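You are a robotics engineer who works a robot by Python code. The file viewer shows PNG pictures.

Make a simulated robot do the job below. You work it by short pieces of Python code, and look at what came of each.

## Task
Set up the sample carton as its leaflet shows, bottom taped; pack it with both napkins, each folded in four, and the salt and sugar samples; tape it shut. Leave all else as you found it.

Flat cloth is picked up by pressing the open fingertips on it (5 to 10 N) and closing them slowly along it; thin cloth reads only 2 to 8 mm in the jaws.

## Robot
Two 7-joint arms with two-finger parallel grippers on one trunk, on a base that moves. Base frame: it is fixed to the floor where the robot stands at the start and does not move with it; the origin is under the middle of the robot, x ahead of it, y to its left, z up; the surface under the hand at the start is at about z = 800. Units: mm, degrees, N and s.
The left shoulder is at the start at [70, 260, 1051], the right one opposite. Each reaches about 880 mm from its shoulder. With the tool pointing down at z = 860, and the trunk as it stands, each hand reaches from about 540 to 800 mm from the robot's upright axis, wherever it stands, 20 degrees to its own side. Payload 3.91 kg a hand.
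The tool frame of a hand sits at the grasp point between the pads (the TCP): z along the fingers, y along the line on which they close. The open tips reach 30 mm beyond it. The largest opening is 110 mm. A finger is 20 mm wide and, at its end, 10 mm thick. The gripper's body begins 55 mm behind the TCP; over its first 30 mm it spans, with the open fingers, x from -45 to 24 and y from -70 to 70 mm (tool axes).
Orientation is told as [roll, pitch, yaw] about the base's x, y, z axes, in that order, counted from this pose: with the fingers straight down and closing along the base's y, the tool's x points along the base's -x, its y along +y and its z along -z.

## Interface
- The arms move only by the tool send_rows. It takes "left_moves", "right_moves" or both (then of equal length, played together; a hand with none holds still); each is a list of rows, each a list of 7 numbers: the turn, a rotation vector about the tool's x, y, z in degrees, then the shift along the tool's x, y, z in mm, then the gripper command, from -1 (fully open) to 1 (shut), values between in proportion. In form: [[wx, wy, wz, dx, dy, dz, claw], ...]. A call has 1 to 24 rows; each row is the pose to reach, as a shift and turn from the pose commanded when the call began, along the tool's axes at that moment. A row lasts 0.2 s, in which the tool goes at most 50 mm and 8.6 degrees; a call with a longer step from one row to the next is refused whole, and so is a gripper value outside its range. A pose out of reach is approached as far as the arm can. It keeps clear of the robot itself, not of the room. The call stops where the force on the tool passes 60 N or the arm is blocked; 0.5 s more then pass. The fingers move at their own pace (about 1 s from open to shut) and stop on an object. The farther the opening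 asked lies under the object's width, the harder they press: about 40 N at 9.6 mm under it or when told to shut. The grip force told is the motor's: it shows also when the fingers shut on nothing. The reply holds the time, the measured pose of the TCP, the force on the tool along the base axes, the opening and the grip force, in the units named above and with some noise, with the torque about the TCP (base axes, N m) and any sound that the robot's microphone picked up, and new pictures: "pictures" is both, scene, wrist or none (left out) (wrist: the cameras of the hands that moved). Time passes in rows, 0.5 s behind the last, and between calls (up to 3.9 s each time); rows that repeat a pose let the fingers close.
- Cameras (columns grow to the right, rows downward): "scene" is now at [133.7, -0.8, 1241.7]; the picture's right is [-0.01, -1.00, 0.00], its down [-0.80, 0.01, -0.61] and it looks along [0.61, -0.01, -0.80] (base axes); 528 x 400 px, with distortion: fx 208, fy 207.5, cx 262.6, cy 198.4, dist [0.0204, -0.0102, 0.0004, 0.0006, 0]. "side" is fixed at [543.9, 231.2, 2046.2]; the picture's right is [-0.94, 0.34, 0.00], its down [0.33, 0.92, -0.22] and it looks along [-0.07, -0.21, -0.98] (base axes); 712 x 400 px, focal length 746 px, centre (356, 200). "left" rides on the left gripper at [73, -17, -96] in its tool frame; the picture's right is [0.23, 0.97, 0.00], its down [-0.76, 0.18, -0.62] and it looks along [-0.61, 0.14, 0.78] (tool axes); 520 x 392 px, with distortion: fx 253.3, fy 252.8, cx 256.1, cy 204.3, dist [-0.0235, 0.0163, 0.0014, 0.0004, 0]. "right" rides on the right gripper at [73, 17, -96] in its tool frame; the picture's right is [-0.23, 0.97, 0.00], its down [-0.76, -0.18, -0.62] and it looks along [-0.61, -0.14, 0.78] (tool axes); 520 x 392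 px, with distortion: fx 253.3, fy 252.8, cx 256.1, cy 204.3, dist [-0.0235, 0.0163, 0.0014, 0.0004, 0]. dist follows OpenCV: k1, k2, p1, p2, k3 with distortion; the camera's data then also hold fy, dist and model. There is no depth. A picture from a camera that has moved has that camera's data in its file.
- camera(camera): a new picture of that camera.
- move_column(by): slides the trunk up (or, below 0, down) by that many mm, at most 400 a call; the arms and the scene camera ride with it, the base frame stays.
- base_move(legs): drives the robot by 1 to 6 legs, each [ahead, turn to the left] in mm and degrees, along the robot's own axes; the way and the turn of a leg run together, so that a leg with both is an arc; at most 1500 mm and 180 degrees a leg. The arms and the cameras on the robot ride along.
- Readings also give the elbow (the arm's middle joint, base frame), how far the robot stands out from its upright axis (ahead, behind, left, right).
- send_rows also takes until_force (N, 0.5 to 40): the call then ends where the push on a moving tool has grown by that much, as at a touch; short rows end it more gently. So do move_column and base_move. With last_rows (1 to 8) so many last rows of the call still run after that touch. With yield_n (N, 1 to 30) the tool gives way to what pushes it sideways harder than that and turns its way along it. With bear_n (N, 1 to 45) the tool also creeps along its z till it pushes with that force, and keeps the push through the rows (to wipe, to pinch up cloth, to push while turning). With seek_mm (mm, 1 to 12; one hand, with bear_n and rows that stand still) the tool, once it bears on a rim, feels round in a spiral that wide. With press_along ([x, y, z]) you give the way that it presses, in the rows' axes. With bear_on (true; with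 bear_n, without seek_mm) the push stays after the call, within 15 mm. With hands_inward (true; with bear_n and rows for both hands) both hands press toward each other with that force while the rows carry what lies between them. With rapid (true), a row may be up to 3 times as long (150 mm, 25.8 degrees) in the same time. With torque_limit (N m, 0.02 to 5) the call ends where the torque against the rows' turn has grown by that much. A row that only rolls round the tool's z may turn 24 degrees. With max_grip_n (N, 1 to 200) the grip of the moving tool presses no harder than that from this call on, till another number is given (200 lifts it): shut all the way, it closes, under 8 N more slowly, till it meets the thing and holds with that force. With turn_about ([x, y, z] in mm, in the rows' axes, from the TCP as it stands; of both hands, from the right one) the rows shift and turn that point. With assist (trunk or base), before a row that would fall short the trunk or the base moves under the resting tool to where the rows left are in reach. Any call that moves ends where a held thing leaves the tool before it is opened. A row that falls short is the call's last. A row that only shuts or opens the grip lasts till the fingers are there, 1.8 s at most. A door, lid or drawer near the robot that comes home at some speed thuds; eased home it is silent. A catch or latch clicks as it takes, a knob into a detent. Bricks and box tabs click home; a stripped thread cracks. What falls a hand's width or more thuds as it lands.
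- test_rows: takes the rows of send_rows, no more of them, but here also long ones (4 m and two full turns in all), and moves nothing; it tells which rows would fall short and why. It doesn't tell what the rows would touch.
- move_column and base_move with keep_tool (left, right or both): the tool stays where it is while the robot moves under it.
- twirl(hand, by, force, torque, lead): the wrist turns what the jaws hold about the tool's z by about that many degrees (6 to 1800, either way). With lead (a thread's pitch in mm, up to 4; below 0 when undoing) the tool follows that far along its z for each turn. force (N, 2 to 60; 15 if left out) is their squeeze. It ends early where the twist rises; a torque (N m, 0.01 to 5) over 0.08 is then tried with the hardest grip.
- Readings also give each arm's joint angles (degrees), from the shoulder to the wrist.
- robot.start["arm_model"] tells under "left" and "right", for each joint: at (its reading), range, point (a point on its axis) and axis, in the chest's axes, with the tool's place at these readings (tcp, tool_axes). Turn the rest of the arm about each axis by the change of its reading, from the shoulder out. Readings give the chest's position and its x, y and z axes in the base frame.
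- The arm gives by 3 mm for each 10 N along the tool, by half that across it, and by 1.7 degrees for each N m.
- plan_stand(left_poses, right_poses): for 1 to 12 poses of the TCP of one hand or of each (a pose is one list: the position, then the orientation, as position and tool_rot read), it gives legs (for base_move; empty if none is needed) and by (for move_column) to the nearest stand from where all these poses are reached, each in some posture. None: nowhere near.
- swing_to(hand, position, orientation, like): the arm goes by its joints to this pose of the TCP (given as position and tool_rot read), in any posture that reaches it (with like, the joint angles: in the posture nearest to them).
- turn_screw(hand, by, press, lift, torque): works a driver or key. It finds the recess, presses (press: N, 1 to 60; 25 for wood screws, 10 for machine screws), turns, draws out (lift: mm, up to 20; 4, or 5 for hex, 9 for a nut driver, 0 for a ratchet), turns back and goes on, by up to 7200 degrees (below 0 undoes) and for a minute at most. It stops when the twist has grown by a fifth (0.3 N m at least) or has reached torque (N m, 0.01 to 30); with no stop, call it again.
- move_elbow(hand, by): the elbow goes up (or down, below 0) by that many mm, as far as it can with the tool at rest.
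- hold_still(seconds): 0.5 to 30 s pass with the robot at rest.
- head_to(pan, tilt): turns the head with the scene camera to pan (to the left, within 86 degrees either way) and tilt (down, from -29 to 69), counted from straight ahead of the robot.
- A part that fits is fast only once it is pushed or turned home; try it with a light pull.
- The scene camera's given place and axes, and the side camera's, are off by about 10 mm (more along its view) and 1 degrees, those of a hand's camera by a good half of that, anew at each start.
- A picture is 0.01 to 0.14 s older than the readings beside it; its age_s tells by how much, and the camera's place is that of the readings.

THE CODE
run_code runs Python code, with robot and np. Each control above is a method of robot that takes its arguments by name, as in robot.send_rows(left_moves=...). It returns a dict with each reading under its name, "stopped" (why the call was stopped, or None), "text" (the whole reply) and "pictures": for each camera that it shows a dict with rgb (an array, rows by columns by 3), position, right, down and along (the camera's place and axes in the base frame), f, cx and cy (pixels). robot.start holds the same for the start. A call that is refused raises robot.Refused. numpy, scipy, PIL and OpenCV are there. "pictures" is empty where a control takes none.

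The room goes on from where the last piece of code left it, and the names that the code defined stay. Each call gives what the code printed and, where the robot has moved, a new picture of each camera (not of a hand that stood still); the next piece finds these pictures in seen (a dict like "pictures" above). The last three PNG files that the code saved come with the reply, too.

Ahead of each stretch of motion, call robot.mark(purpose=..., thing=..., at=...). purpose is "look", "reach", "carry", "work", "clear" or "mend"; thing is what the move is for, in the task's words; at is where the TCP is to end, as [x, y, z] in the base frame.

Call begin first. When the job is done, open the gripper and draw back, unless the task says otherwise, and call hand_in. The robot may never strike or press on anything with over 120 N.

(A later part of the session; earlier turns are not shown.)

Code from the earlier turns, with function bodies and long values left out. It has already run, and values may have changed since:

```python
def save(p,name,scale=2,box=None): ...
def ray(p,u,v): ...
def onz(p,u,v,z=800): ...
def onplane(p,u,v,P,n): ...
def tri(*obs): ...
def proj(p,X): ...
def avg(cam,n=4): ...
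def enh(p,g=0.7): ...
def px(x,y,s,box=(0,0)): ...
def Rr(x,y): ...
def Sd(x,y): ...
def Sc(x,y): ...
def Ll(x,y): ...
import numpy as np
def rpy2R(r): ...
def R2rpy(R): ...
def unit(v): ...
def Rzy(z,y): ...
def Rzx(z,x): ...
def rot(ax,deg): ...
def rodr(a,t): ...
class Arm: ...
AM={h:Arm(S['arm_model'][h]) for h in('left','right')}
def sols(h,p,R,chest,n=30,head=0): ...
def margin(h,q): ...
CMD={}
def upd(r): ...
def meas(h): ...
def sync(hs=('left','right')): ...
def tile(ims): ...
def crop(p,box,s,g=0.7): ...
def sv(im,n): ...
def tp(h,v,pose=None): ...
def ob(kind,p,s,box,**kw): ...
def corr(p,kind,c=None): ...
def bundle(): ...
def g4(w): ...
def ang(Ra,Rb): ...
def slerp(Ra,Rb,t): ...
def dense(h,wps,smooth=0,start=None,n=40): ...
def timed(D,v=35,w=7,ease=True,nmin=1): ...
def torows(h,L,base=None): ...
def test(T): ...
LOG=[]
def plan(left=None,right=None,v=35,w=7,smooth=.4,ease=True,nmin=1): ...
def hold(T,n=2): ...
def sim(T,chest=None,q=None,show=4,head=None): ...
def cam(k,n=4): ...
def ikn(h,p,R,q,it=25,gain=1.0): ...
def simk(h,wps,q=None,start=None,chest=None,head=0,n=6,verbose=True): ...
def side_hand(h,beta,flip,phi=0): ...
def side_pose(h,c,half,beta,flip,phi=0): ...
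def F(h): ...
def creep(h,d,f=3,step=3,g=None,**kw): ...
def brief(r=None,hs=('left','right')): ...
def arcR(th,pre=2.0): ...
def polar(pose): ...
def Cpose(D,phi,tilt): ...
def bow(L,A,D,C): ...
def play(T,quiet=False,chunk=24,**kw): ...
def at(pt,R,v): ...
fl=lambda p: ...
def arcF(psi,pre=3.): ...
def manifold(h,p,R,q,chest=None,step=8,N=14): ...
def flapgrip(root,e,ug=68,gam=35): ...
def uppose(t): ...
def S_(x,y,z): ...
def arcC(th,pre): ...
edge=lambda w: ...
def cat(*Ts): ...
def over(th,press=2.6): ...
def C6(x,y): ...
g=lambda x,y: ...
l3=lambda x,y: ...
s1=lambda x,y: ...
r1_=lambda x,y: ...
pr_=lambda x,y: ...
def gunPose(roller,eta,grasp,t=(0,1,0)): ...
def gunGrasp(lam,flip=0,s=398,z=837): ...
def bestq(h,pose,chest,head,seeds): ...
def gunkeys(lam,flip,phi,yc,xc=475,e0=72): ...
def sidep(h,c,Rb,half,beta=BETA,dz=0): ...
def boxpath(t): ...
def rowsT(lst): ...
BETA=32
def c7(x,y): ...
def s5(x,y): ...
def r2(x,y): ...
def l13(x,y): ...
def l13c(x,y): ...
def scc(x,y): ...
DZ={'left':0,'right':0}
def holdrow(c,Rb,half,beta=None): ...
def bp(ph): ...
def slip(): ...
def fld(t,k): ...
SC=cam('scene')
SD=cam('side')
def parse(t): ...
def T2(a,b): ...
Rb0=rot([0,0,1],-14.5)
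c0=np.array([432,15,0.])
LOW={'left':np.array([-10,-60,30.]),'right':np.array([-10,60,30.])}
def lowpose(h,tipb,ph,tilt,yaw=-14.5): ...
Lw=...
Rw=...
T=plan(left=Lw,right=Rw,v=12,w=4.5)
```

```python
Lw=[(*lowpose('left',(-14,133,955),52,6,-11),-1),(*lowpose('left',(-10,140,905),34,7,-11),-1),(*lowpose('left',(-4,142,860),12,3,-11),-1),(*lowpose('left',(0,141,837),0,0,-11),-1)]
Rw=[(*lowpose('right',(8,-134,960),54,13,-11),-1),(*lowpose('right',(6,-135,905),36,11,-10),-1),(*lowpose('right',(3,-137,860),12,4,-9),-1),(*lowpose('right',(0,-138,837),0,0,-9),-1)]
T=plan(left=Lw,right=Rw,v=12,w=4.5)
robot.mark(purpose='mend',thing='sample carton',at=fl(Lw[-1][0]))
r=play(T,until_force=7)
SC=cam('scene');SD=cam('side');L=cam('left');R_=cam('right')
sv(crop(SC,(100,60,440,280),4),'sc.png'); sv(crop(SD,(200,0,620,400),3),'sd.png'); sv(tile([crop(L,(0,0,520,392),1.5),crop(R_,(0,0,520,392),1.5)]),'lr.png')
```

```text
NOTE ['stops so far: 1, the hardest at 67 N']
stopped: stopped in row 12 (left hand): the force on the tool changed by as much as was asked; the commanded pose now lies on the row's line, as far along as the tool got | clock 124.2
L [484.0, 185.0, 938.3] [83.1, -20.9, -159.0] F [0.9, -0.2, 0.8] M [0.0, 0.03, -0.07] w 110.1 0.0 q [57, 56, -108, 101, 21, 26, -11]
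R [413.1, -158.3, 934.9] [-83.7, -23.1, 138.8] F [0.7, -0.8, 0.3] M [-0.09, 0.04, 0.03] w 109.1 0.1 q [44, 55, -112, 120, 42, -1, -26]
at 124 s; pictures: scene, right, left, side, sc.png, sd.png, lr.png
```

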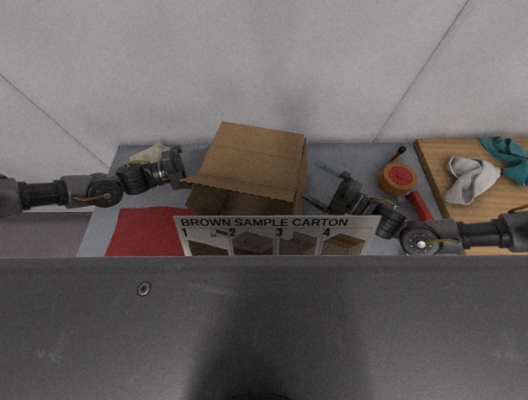

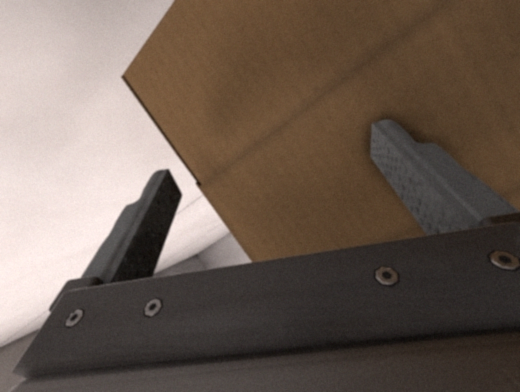

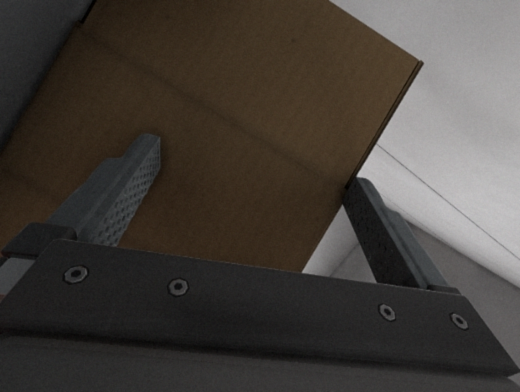

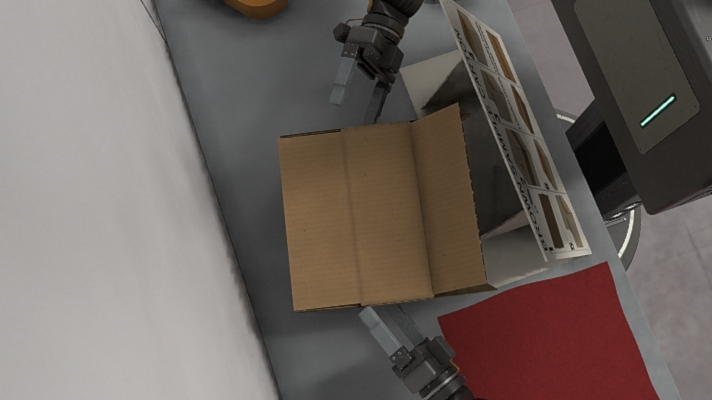

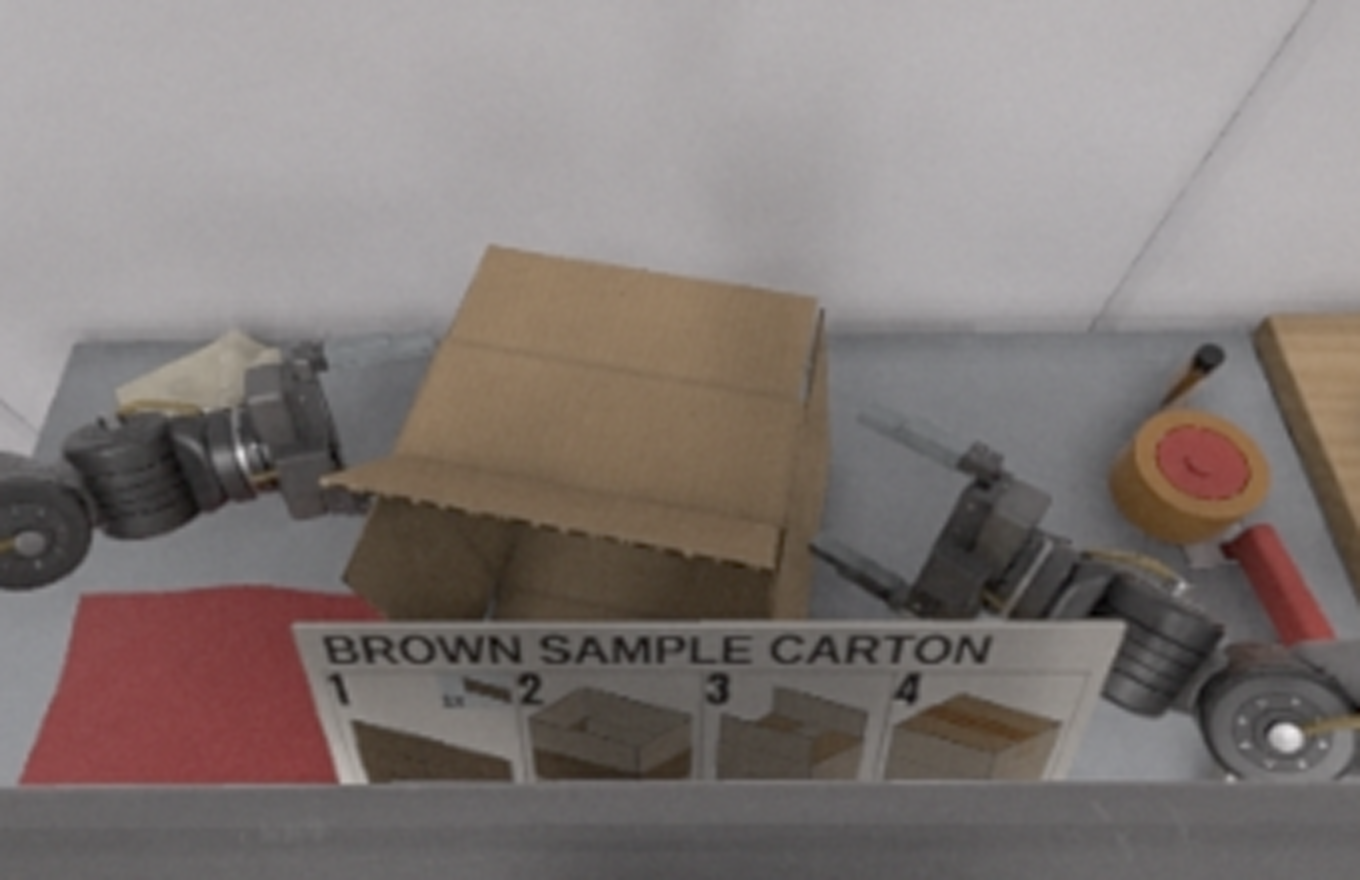

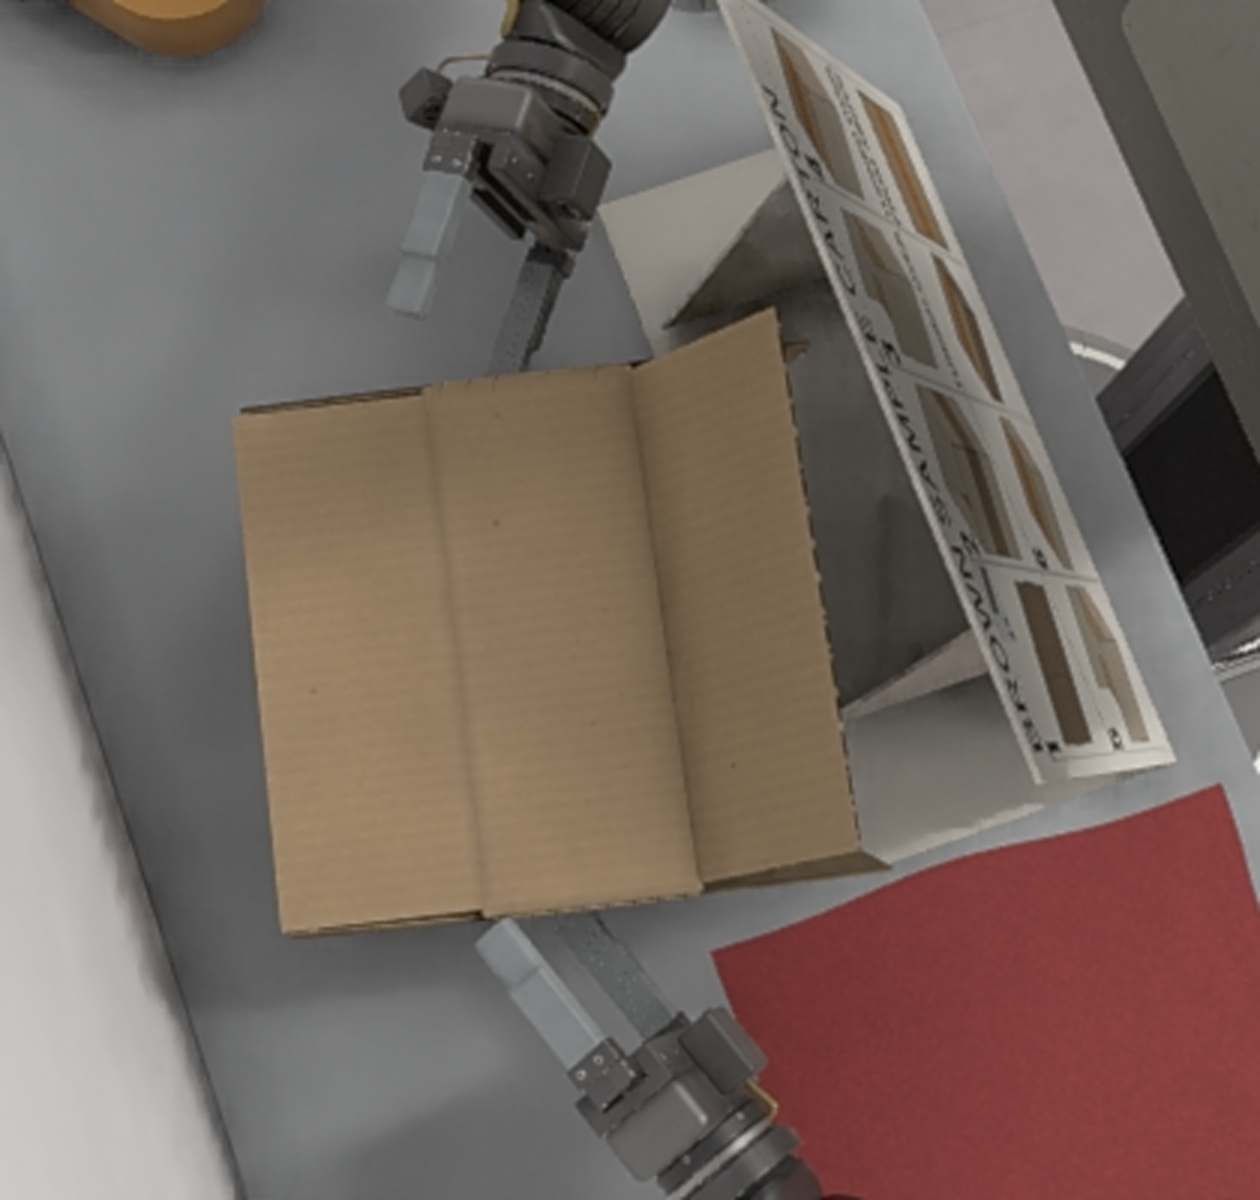

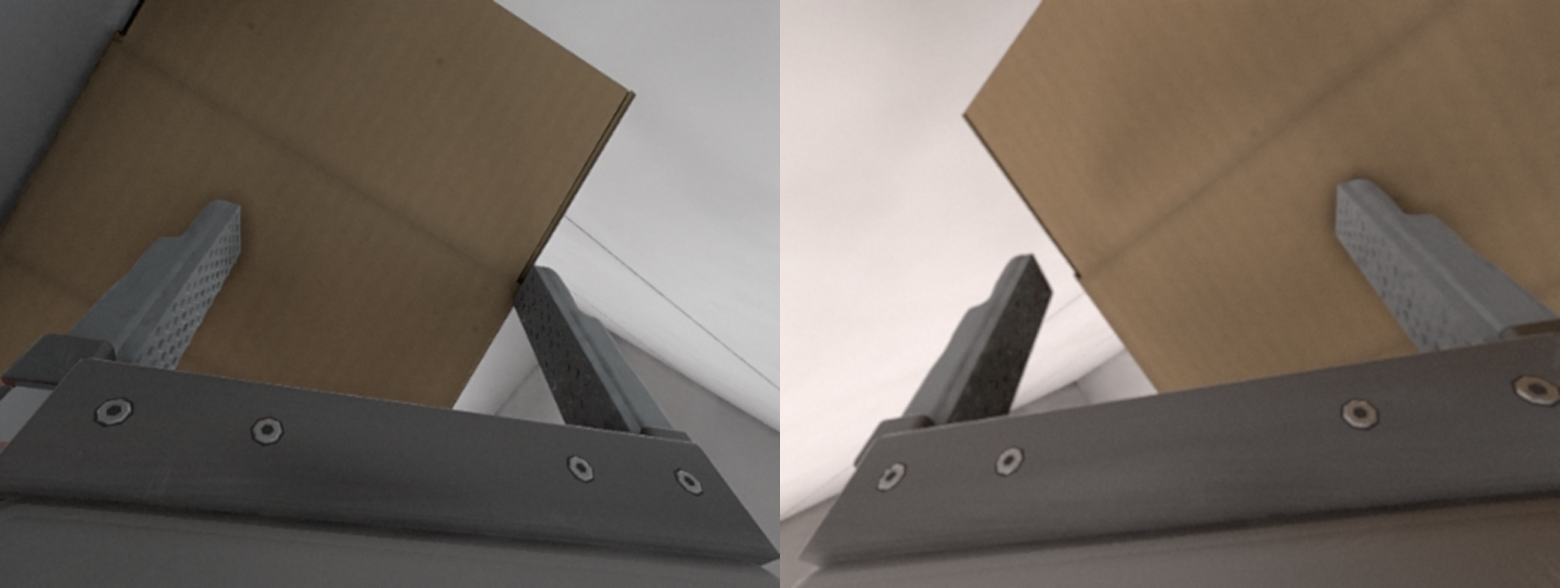

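```python
def T3(a,b): return tri((SC,*px(*a,4,(100,60))),(SD,*px(*b,3,(200,0))))
print('far left top',T3((490,245),(282,933)))
print('far right top',T3((818,298),(234,420)))
print('far crease L',T3((443,341),(484,916)),'R',T3((806,402),(424,390)))
print('near crease L',T3((396,455),(703,889)),'R',T3((785,517),(633,367)))
print('left bottom far crease',onz(L,*px(117,38,1.5),803).round(1),'top far crease',tri((L,*px(519,283,1.5)),(SD,*px(484,916,3,(200,0)))))
for h in('left','right'):
    for s in(1,-1): print(h,s,tp(h,[-10,s*60,30]).round(1),(Rb0.T@(tp(h,[-10,s*60,30])-c0)).round())
```

```text
far left top (array([609.4, 124.9, 988.8]), [0.9, 0.9])
far right top (array([ 550.9, -121.5,  989.6]), [0.6, 0.6])
far crease L (array([516.9, 150.6, 988.2]), [0.3, 0.3]) R (array([ 457.4, -104.4,  989.9]), [0.9, 0.9])
near crease L (array([416.7, 172.3, 991.8]), [1.4, 1.4]) R (array([ 358.8,  -78.3, 1004.9]), [3.2, 3.2])
left bottom far crease [503.5 111.6 803. ] top far crease (array([515.5, 150.3, 988.5]), [1.5, 1.5])
left 1 [507.2 154.3 994.1] [ 38. 154. 994.]
left -1 [462.3 152.5 882.9] [ -5. 141. 883.]
right 1 [ 402.9 -118.5  880.9] [   5. -137.  881.]
right -1 [ 446.8 -139.4  990.7] [  53. -146.  991.]
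at 124 s; pictures: none, as the robot has not moved
```

```python
sync()
Rb0=rot([0,0,1],-13.3); c0=np.array([433.5,15.5,0.])
Lw=[(*lowpose('left',(-5,147,881),20,7,-11),-1),(*lowpose('left',(-2,147,852),7,3,-11),-1),(*lowpose('left',(0,142,837),0,1,-11),-1),(*lowpose('left',(0,134,837),0,0,-11),-1)]
Rw=[(*lowpose('right',(3,-138,877),21,5,-9),-1),(*lowpose('right',(1,-141,852),7,1,-9),-1),(*lowpose('right',(0,-139,837),0,0,-9),-1),(*lowpose('right',(0,-134,837),0,0,-9),-1)]
T=plan(left=Lw,right=Rw,v=10,w=4.5)
T=cat(T,{'left':[(*lowpose('left',(0,y,837),0,0,-11),-1) for y in(131,128,125,125,125)],'right':[(*lowpose('right',(0,-y,837),0,0,-9),-1) for y in(131,128,125,125,125)]})
robot.mark(purpose='mend',thing='sample carton',at=fl(T['left'][-1][0]))
r=play(T)
SC=cam('scene');SD=cam('side');L=cam('left');R_=cam('right')
sv(tile([crop(L,(0,0,520,392),1.5),crop(R_,(0,0,520,392),1.5)]),'lr.png')
```

```text
NOTE ['left_mean force: [5.11, 18.35, 0.84]', 'right_mean force: [-4.4, -19.72, 1.83]', 'stops so far: 1, the hardest at 67 N']
stopped: None | clock 127.2
L [463.1, 177.7, 896.5] [89.8, 0.3, -158.6] F [5.1, 18.1, 0.8] M [-0.16, 0.13, 0.05] w 110.1 0.0 q [47, 51, -108, 94, 34, 30, -34]
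R [391.9, -142.4, 895.9] [-90.6, 0.4, 138.8] F [-4.3, -19.4, 1.9] M [0.16, 0.01, -0.07] w 109.1 0.4 q [35, 48, -112, 112, 54, 6, -54]
at 127 s; pictures: scene, right, left, side, lr.png
```

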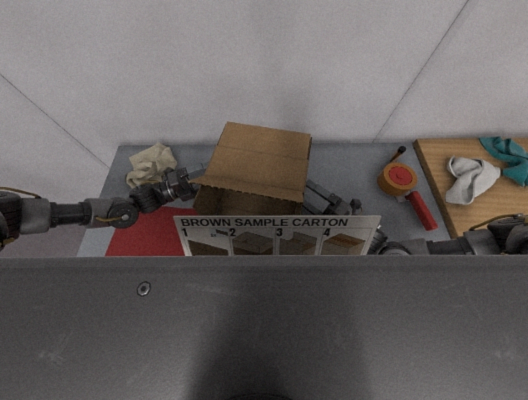

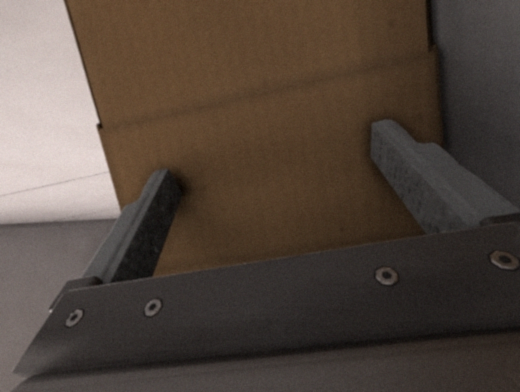

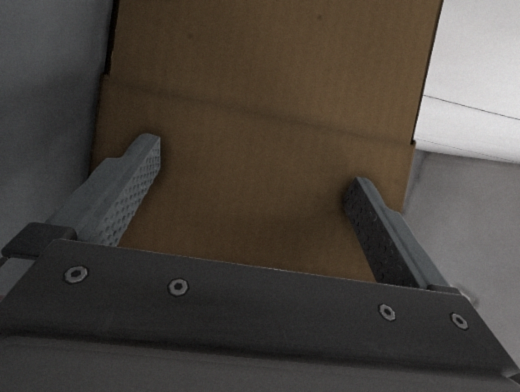

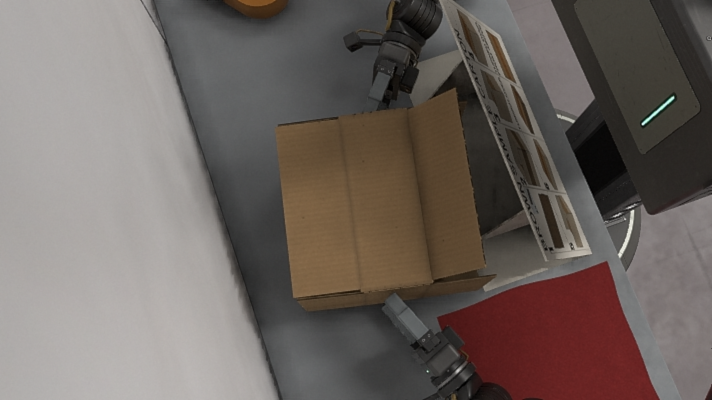

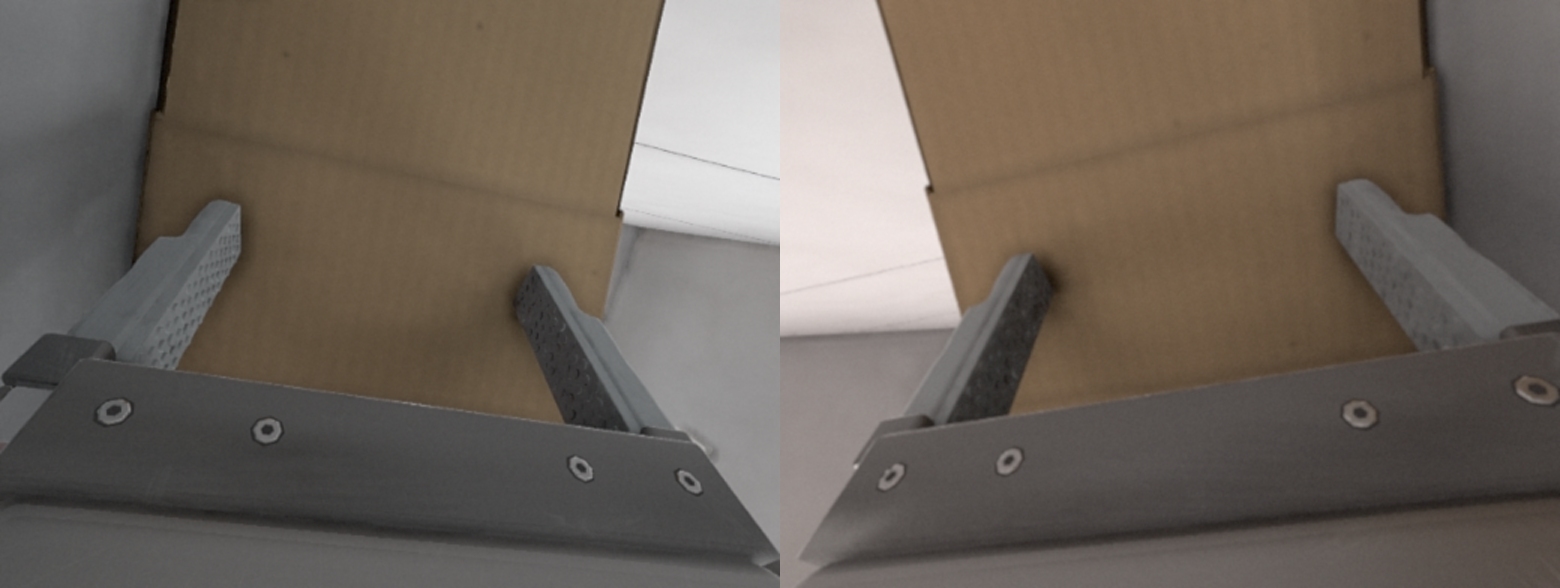

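```python
cB=np.array([433.5,15.5,897.]); RB=rot([0,0,1],-13.3)
REL={h:(RB.T@(CMD[h][0]-cB),RB.T@CMD[h][1]) for h in CMD}
def carry(c,R,g=-1): return {h:(np.array(c,float)+R@REL[h][0],R@REL[h][1],g) for h in REL}
from scipy.interpolate import PchipInterpolator as PC
_ph=[0,8,20,33,56,75,90]
_x=PC(_ph,[440,452,464,472,488,480,470]); _yaw=PC(_ph,[-13,-11,-7,-5,-5,-8,-12]); _cl=PC(_ph,[12,14,14,14,14,13,10]); _y=PC(_ph,[15,14,12,10,6,3,0])
def bq(ph):
    f=np.radians(ph); return np.array([float(_x(ph)),float(_y(ph)),800+146*np.sin(f)+97*np.cos(f)+float(_cl(ph))]),rot([0,0,1],float(_yaw(ph)))@rot([0,1,0],ph)
for ph in(0,10,20,30,40,50,60,70,80,90):
    c,R=bq(ph); C=np.array([c+R@[a*146,b*132,d*97] for a in(-1,1) for b in(-1,1) for d in(-1,1)]); nb=C[C[:,0].argmin()]
    print(ph,'xmax',C[:,0].max().round(),'near',nb.round(),'sheet x',round(110+.603*(min(nb[2],1062)-800)),'flap tip',(c+R@[-114,132,166]).round())
lst=[carry(cB+[2,0,4],RB),carry(cB+[4,0,8],RB)]+[carry(*bq(p)) for p in np.linspace(0,35,20)]
T=rowsT(lst)
robot.mark(purpose='carry',thing='sample carton',at=fl(T['left'][-1][0]))
r=play(T,until_force=7)
L=cam('left',2);R_=cam('right',2)
```

```text
0 xmax 612.0 near [268. -81. 812.] sheet x 117 flap tip [ 359.  169. 1075.]
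10 xmax 636.0 near [273. -87. 865.] sheet x 149 flap tip [ 396.  159. 1118.]
20 xmax 649.0 near [279. -98. 914.] sheet x 179 flap tip [ 430.  149. 1150.]
30 xmax 656.0 near [ 284. -105.  960.] sheet x 206 flap tip [ 466.  143. 1172.]
40 xmax 663.0 near [ 293. -108. 1002.] sheet x 232 flap tip [ 509.  139. 1183.]
50 xmax 665.0 near [ 307. -110. 1038.] sheet x 253 flap tip [ 551.  134. 1182.]
60 xmax 656.0 near [ 319. -112. 1067.] sheet x 268 flap tip [ 586.  129. 1171.]
70 xmax 639.0 near [ 327. -110. 1088.] sheet x 268 flap tip [ 615.  121. 1148.]
80 xmax 617.0 near [ 337. -109. 1100.] sheet x 268 flap tip [ 640.  110. 1114.]
90 xmax 592.0 near [ 348. -109. 1102.] sheet x 268 flap tip [ 660.   95. 1070.]
NOTE ['stops so far: 1, the hardest at 67 N']
stopped: None | clock 132.4
L [480.6, 172.3, 981.1] [67.3, -27.4, -144.2] F [1.9, 17.0, 0.9] M [0.24, 0.05, -0.09] w 110.1 0.1 q [68, 60, -107, 117, 6, 2, 0]
R [456.6, -151.5, 980.5] [-73.3, -29.5, 142.1] F [1.0, -16.7, 1.1] M [0.39, -0.32, -0.39] w 109.4 0.2 q [62, 58, -110, 122, 18, -4, -4]
at 132 s; pictures: scene, right, left, side
```

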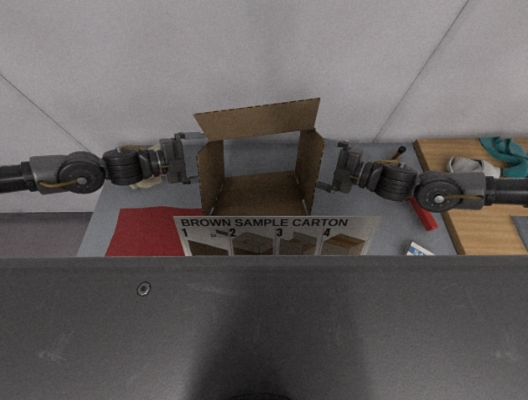

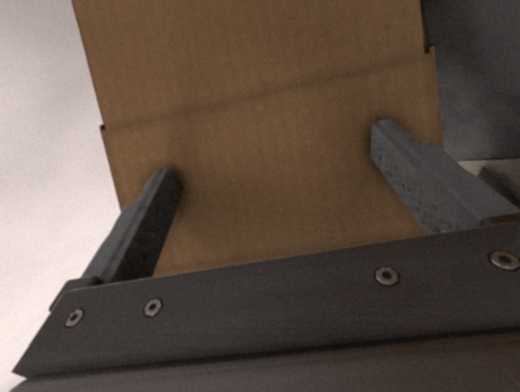

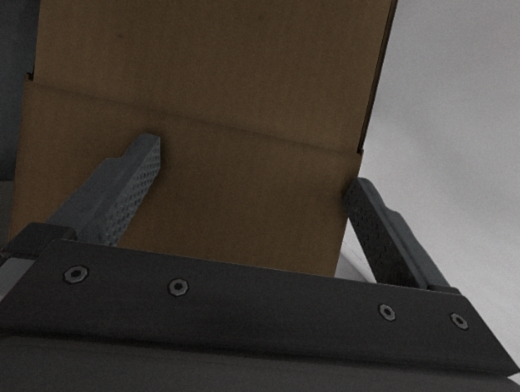

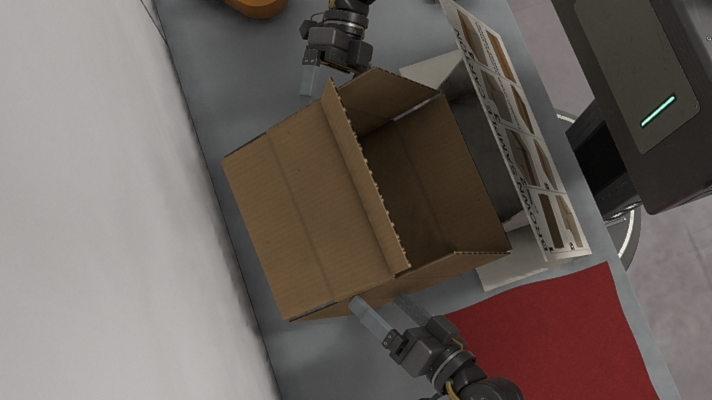

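```python
La=L; SC=cam('scene',2);SD=cam('side',2);L=cam('left',2);R_=cam('right',2)
sv(crop(SC,(130,70,390,230),5),'sc.png'); sv(crop(SD,(200,30,560,360),4),'sd.png'); sv(tile([crop(La,(0,0,520,392),1.5),crop(L,(0,0,520,392),1.5)]),'lr.png')
```

```text
at 132 s; pictures: sc.png, sd.png, lr.png
```

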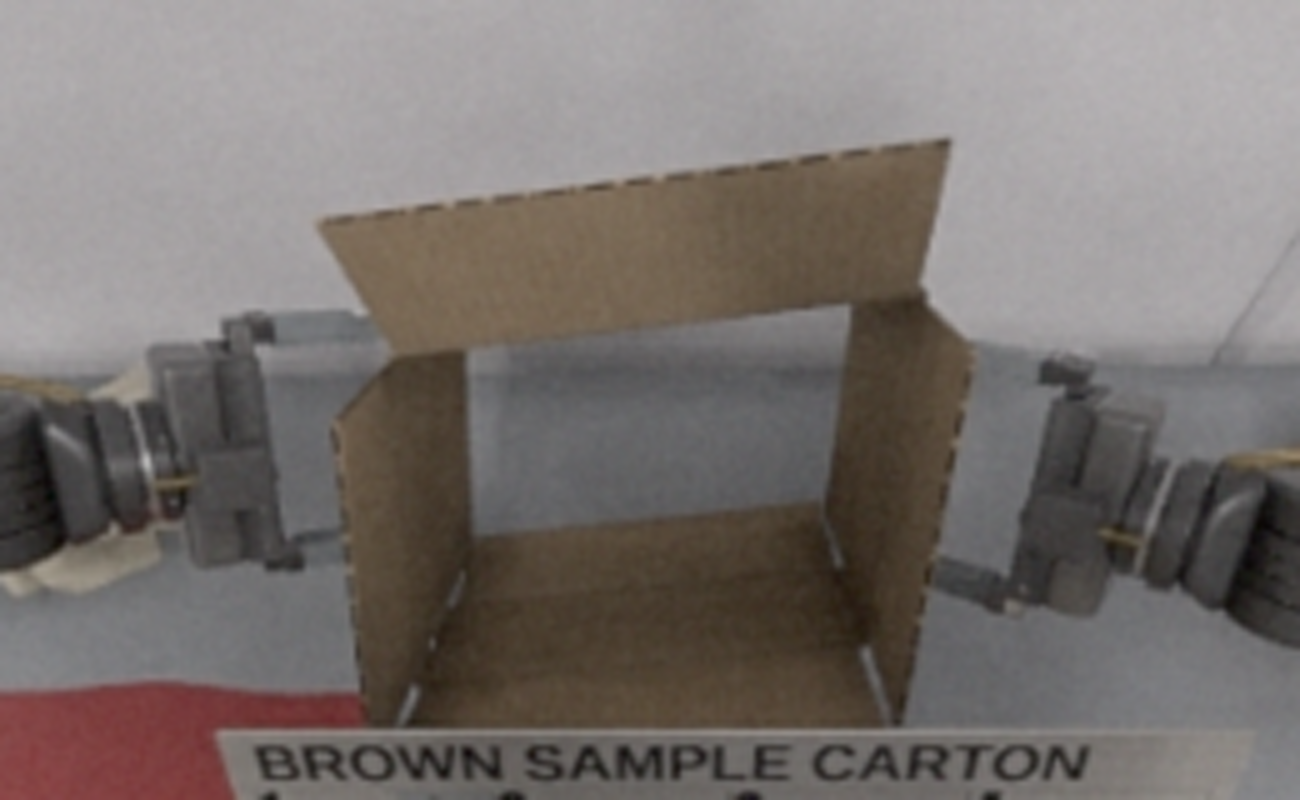

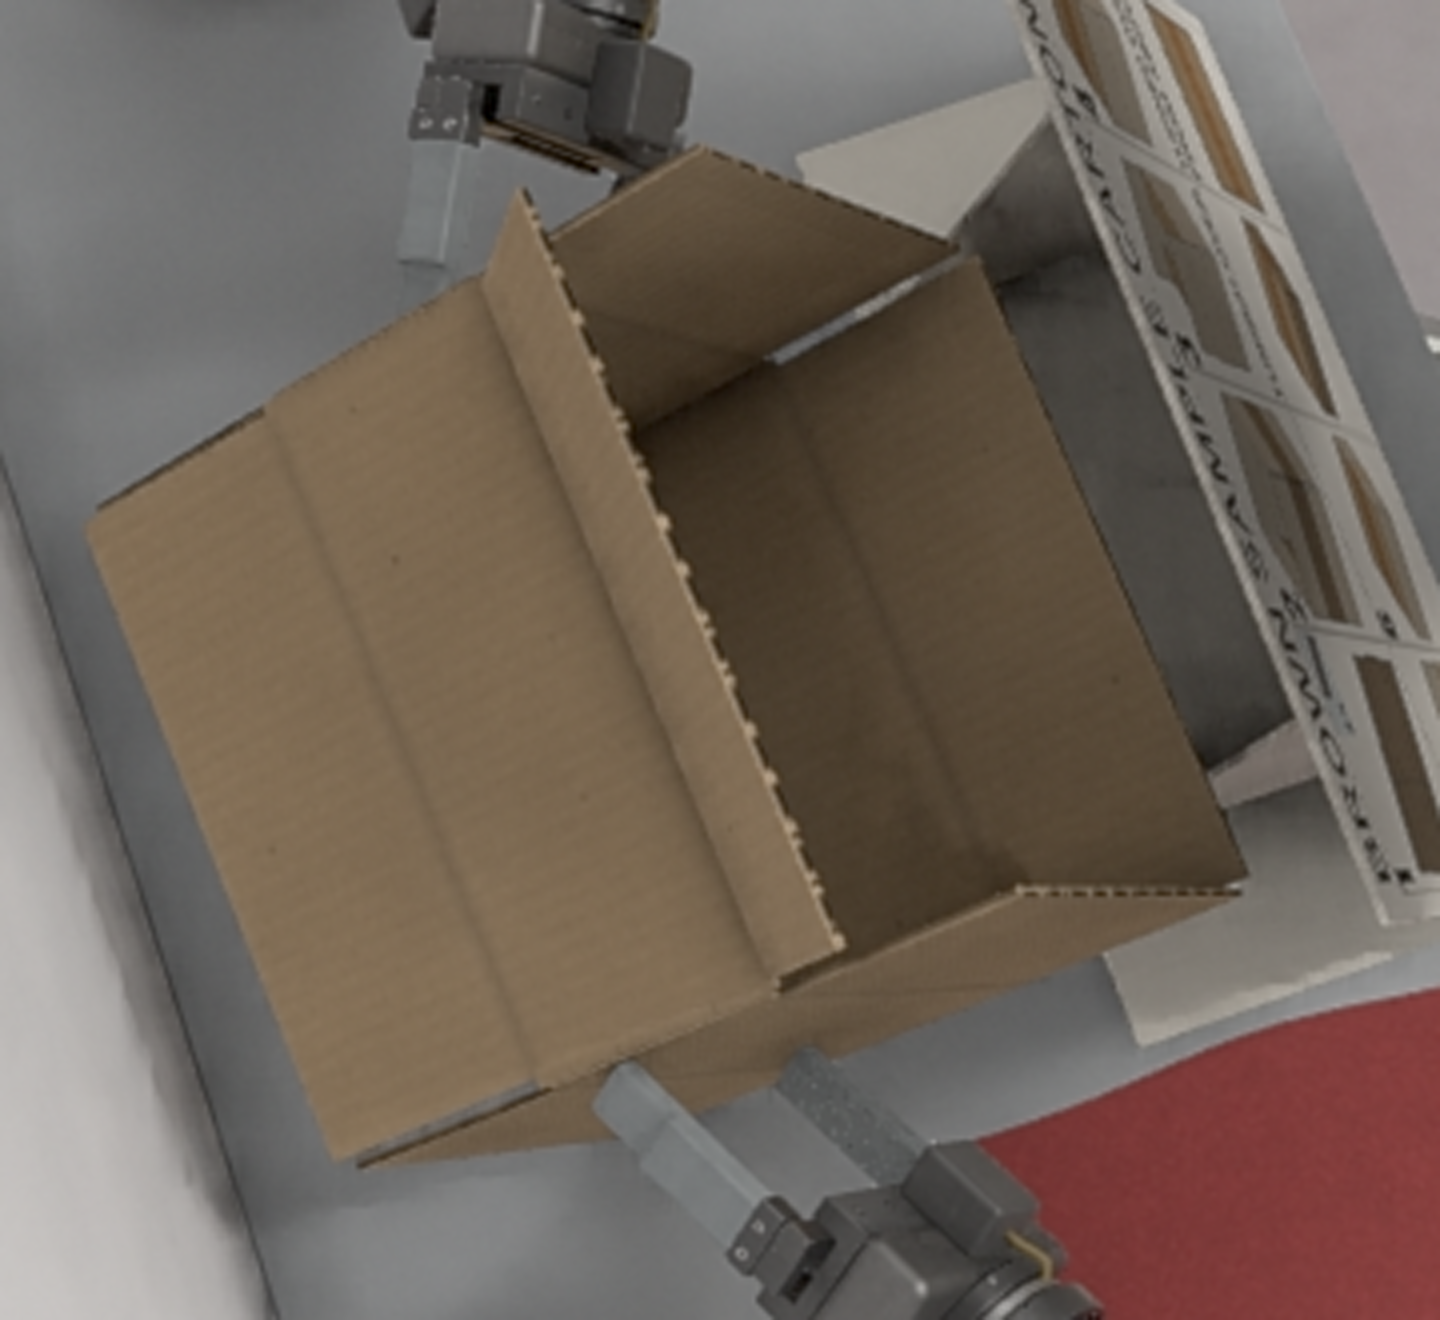

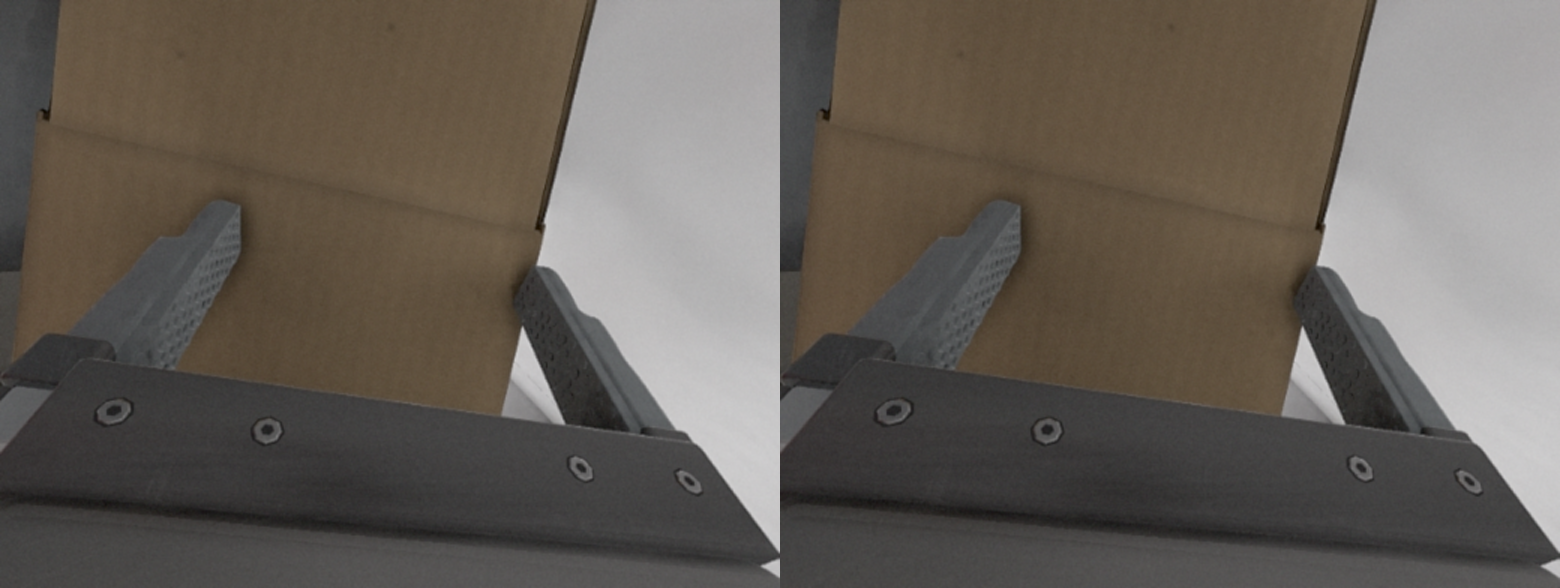

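```python
def T3(a,b): return tri((SC,*px(*a,5,(130,70))),(SD,*px(*b,4,(200,30))))
c35,R35=bq(35)
for n,a,b in[('flap tip L',(318,220),(843,945)),('flap tip R',(951,139),(523,188)),('far top L',(466,350),(335,1158)),('far top R',(852,303),(88,528)),('short L near top',(335,424),(1019,889)),('short R near top',(973,345),(701,148)),('near crease top L',(392,356),(777,992)),('near crease top R',(920,292),(483,277)),('near crease bot R',(866,648),(772,360))]:
    X,e=T3(a,b); print(n,X,e,'box',(R35.T@(X-c35)).round(1))
for n,a in[('far bot L',(472,540)),('far bot R',(822,505))]:
    o,r=ray(SC,*px(*a,5,(130,70))); X=onplane(SC,*px(*a,5,(130,70)),c35+R35@[146,0,0],R35[:,0]); print(n,X.round(1),(R35.T@(X-c35)).round(1))
# left wall from the left hand camera
P=tp('left',[-10,0,30]); n=R35[:,1]
for nme,q in[('far crease bot',(40,116)),('far crease top',(543,228))]:
    X=onplane(L,*px(*q,1.5),P,n); print(nme,X.round(1),(R35.T@(X-c35)).round(1))
for h in('left','right'):
    for s in(1,-1): print(h,s,(R35.T@(tp(h,[-10,s*60,30])-c35)).round(1))
```

```text
flap tip L [ 450.6  139.1 1159.6] [1.5, 1.5] box [-132.5  126.9  129.9]
flap tip R [ 462.6 -111.  1183.4] [0.3, 0.3] box [-118.5 -121.2  168.8]
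far top L [629.9 132.1 890.4] [10.6, 10.6] box [168.7 135.6  12.2]
far top R [ 645.5 -136.   911.9] [6.5, 6.5] box [ 188.3 -130.1   52.1]
short L near top [ 386.6  137.1 1112.1] [0.4, 0.4] box [-157.3  119.4   54.5]
short R near top [ 399.5 -121.9 1140. ] [0.5, 0.5] box [-144.3 -137.5   97.7]
near crease top L [ 466.5  135.6 1062.2] [1.7, 1.7] box [-63.4 124.8  59.4]
near crease top R [ 477.3 -121.5 1090. ] [0.8, 0.8] box [ -52.2 -130.3  101.2]
near crease bot R [ 369.8 -112.1  925.9] [0.2, 0.2] box [ -46.4 -130.3  -95.1]
far bot L [531.  148.8 787.2] [ 146.   143.6 -129.7]
far bot R [ 534.2 -111.8  824.3] [ 146.  -115.7  -84.4]
far crease bot [440.1 145.5 849.8] [  36.2  132.4 -130.2]
far crease top [ 547.9  136.1 1007. ] [ 34.6 132.4  60.7]
left 1 [  1.3 131.5  58.7]
left -1 [  1.3 133.3 -61.3]
right 1 [   2.8 -130.   -58.2]
right -1 [  -0.3 -131.8   61.7]
at 132 s; pictures: none, as the robot has not moved
```

```python
REL0={h:(REL[h][0].copy(),REL[h][1].copy()) for h in REL}
REL={'left':(REL0['left'][0]+[14,-2,35],REL0['left'][1]),'right':(REL0['right'][0]+[1,2,-3],REL0['right'][1])}
_ph=[35,45,56,75,90]
_x=PC(_ph,[468,476,484,478,470]); _yaw=PC(_ph,[-5,-5,-5,-8,-12]); _cl=PC(_ph,[-1,0,2,4,5]); _y=PC(_ph,[10,8,6,3,0])
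cur={h:(*CMD[h],-1) for h in CMD}
lst=[]
n=14
for i,p in enumerate(np.linspace(35,68,n+1)[1:],1):
    d=carry(*bq(p)); d0=carry(*bq(35)); k=max(0,1-i/6)
    lst.append({h:(d[h][0]+k*(cur[h][0]-d0[h][0]),d[h][1],-1) for h in d})
T=rowsT(lst); sim(T,show=3)
print([np.round(np.linalg.norm(a['left'][0]-a['right'][0]),1) for a in [cur]+lst])
robot.mark(purpose='carry',thing='sample carton',at=fl(T['left'][-1][0]))
r=play(T,until_force=12)
L=cam('left',2);R_=cam('right',2)
```

```text
l 0 0.0 [68, 59, -107, 116, 4, 3, 4] el [ 275.  567. 1189.] j5 [ 384.  392. 1078.] j6 [ 416.  328. 1050.]
l 3 0.0 [73, 56, -106, 113, -2, 5, 14] el [ 293.  557. 1202.] j5 [ 415.  386. 1099.] j6 [ 446.  323. 1066.]
l 6 0.2 [76, 54, -105, 109, -8, 9, 23] el [ 310.  547. 1211.] j5 [ 442.  379. 1115.] j6 [ 473.  319. 1077.]
l 9 0.2 [78, 52, -105, 106, -12, 12, 30] el [ 320.  539. 1217.] j5 [ 458.  374. 1125.] j6 [ 488.  317. 1083.]
l 12 0.2 [79, 50, -105, 103, -16, 17, 35] el [ 331.  530. 1221.] j5 [ 474.  368. 1130.] j6 [ 504.  314. 1083.]
l 13 0.2 [79, 49, -106, 102, -17, 19, 37] el [ 335.  526. 1222.] j5 [ 480.  366. 1131.] j6 [ 510.  313. 1083.]
left worst 0.2
r 0 0.0 [64, 58, -110, 122, 15, -5, 1] el [ 269. -565. 1170.] j5 [ 342. -376. 1052.] j6 [ 372. -307. 1034.]
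r 3 0.2 [67, 57, -110, 121, 10, -4, 10] el [ 274. -564. 1178.] j5 [ 354. -377. 1062.] j6 [ 382. -308. 1040.]
r 6 0.0 [69, 57, -110, 120, 6, -2, 19] el [ 281. -562. 1187.] j5 [ 368. -377. 1073.] j6 [ 394. -309. 1046.]
r 9 0.1 [72, 57, -110, 119, 2, 0, 27] el [ 286. -561. 1196.] j5 [ 380. -378. 1086.] j6 [ 405. -311. 1055.]
r 12 0.1 [73, 57, -110, 119, -1, 1, 35] el [ 287. -561. 1201.] j5 [ 384. -378. 1093.] j6 [ 407. -312. 1059.]
r 13 0.1 [73, 57, -110, 119, -2, 1, 38] el [ 288. -561. 1202.] j5 [ 384. -378. 1094.] j6 [ 407. -312. 1060.]
right worst 0.2
[np.float64(311.6), np.float64(311.0), np.float64(310.5), np.float64(310.2), np.float64(310.0), np.float64(310.0), np.float64(310.1), np.float64(310.1), np.float64(310.1), np.float64(310.1), np.float64(310.1), np.float64(310.1), np.float64(310.1), np.float64(310.1), np.float64(310.1)]
NOTE ['stops so far: 1, the hardest at 67 N']
stopped: None | clock 136.3
L [532.8, 152.9, 982.9] [35.2, -49.6, -125.2] F [0.6, 0.1, 0.7] M [0.03, 0.01, -0.02] w 110.1 0.0 q [80, 49, -106, 101, -18, 19, 37]
R [459.3, -148.3, 977.8] [-41.8, -54.8, 119.6] F [0.4, -0.5, -0.6] M [-0.08, 0.05, 0.09] w 109.3 0.2 q [73, 57, -110, 119, -2, 1, 37]
at 136 s; pictures: scene, right, left, side
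```

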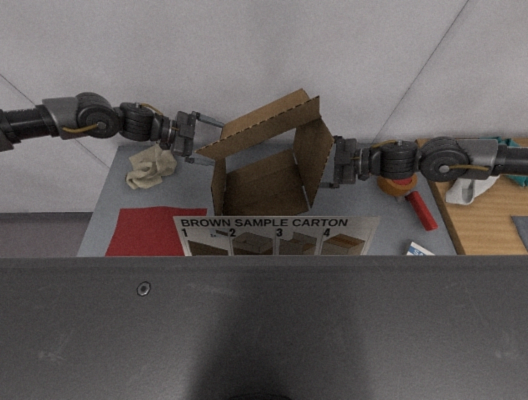

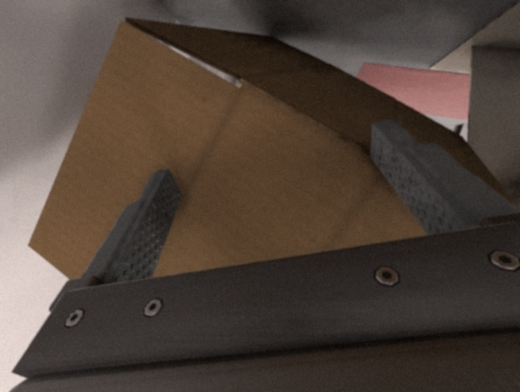

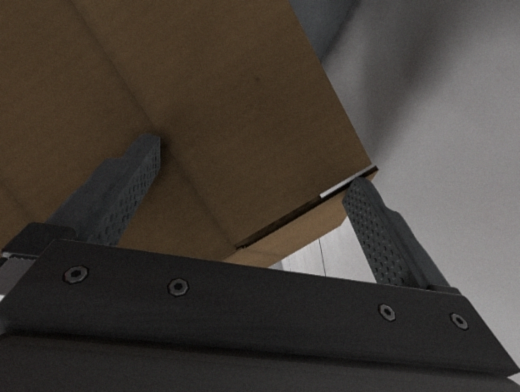

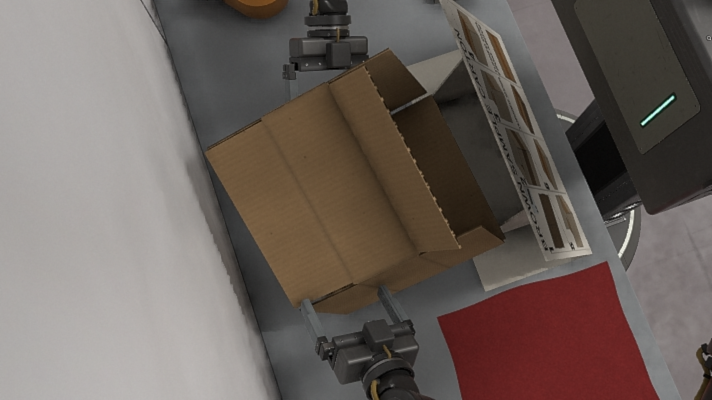

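```python
SC=cam('scene',3);SD=cam('side',3);L=cam('left',3);R_=cam('right',3)
sv(crop(SC,(130,70,390,230),5),'sc.png'); sv(crop(SD,(180,30,540,360),4),'sd.png'); sv(tile([crop(L,(0,0,520,392),1.5),crop(R_,(0,0,520,392),1.5)]),'lr.png')
for h in('left','right'):
    for s in(1,-1): print(h,s,tp(h,[-10,s*60,30]).round(1))
```

```text
left 1 [587.7 115.6 997. ]
left -1 [477.2 129.1 952.2]
right 1 [ 409.8 -111.2  950. ]
right -1 [ 519.8 -123.8  996.1]
at 136 s; pictures: sc.png, sd.png, lr.png
```

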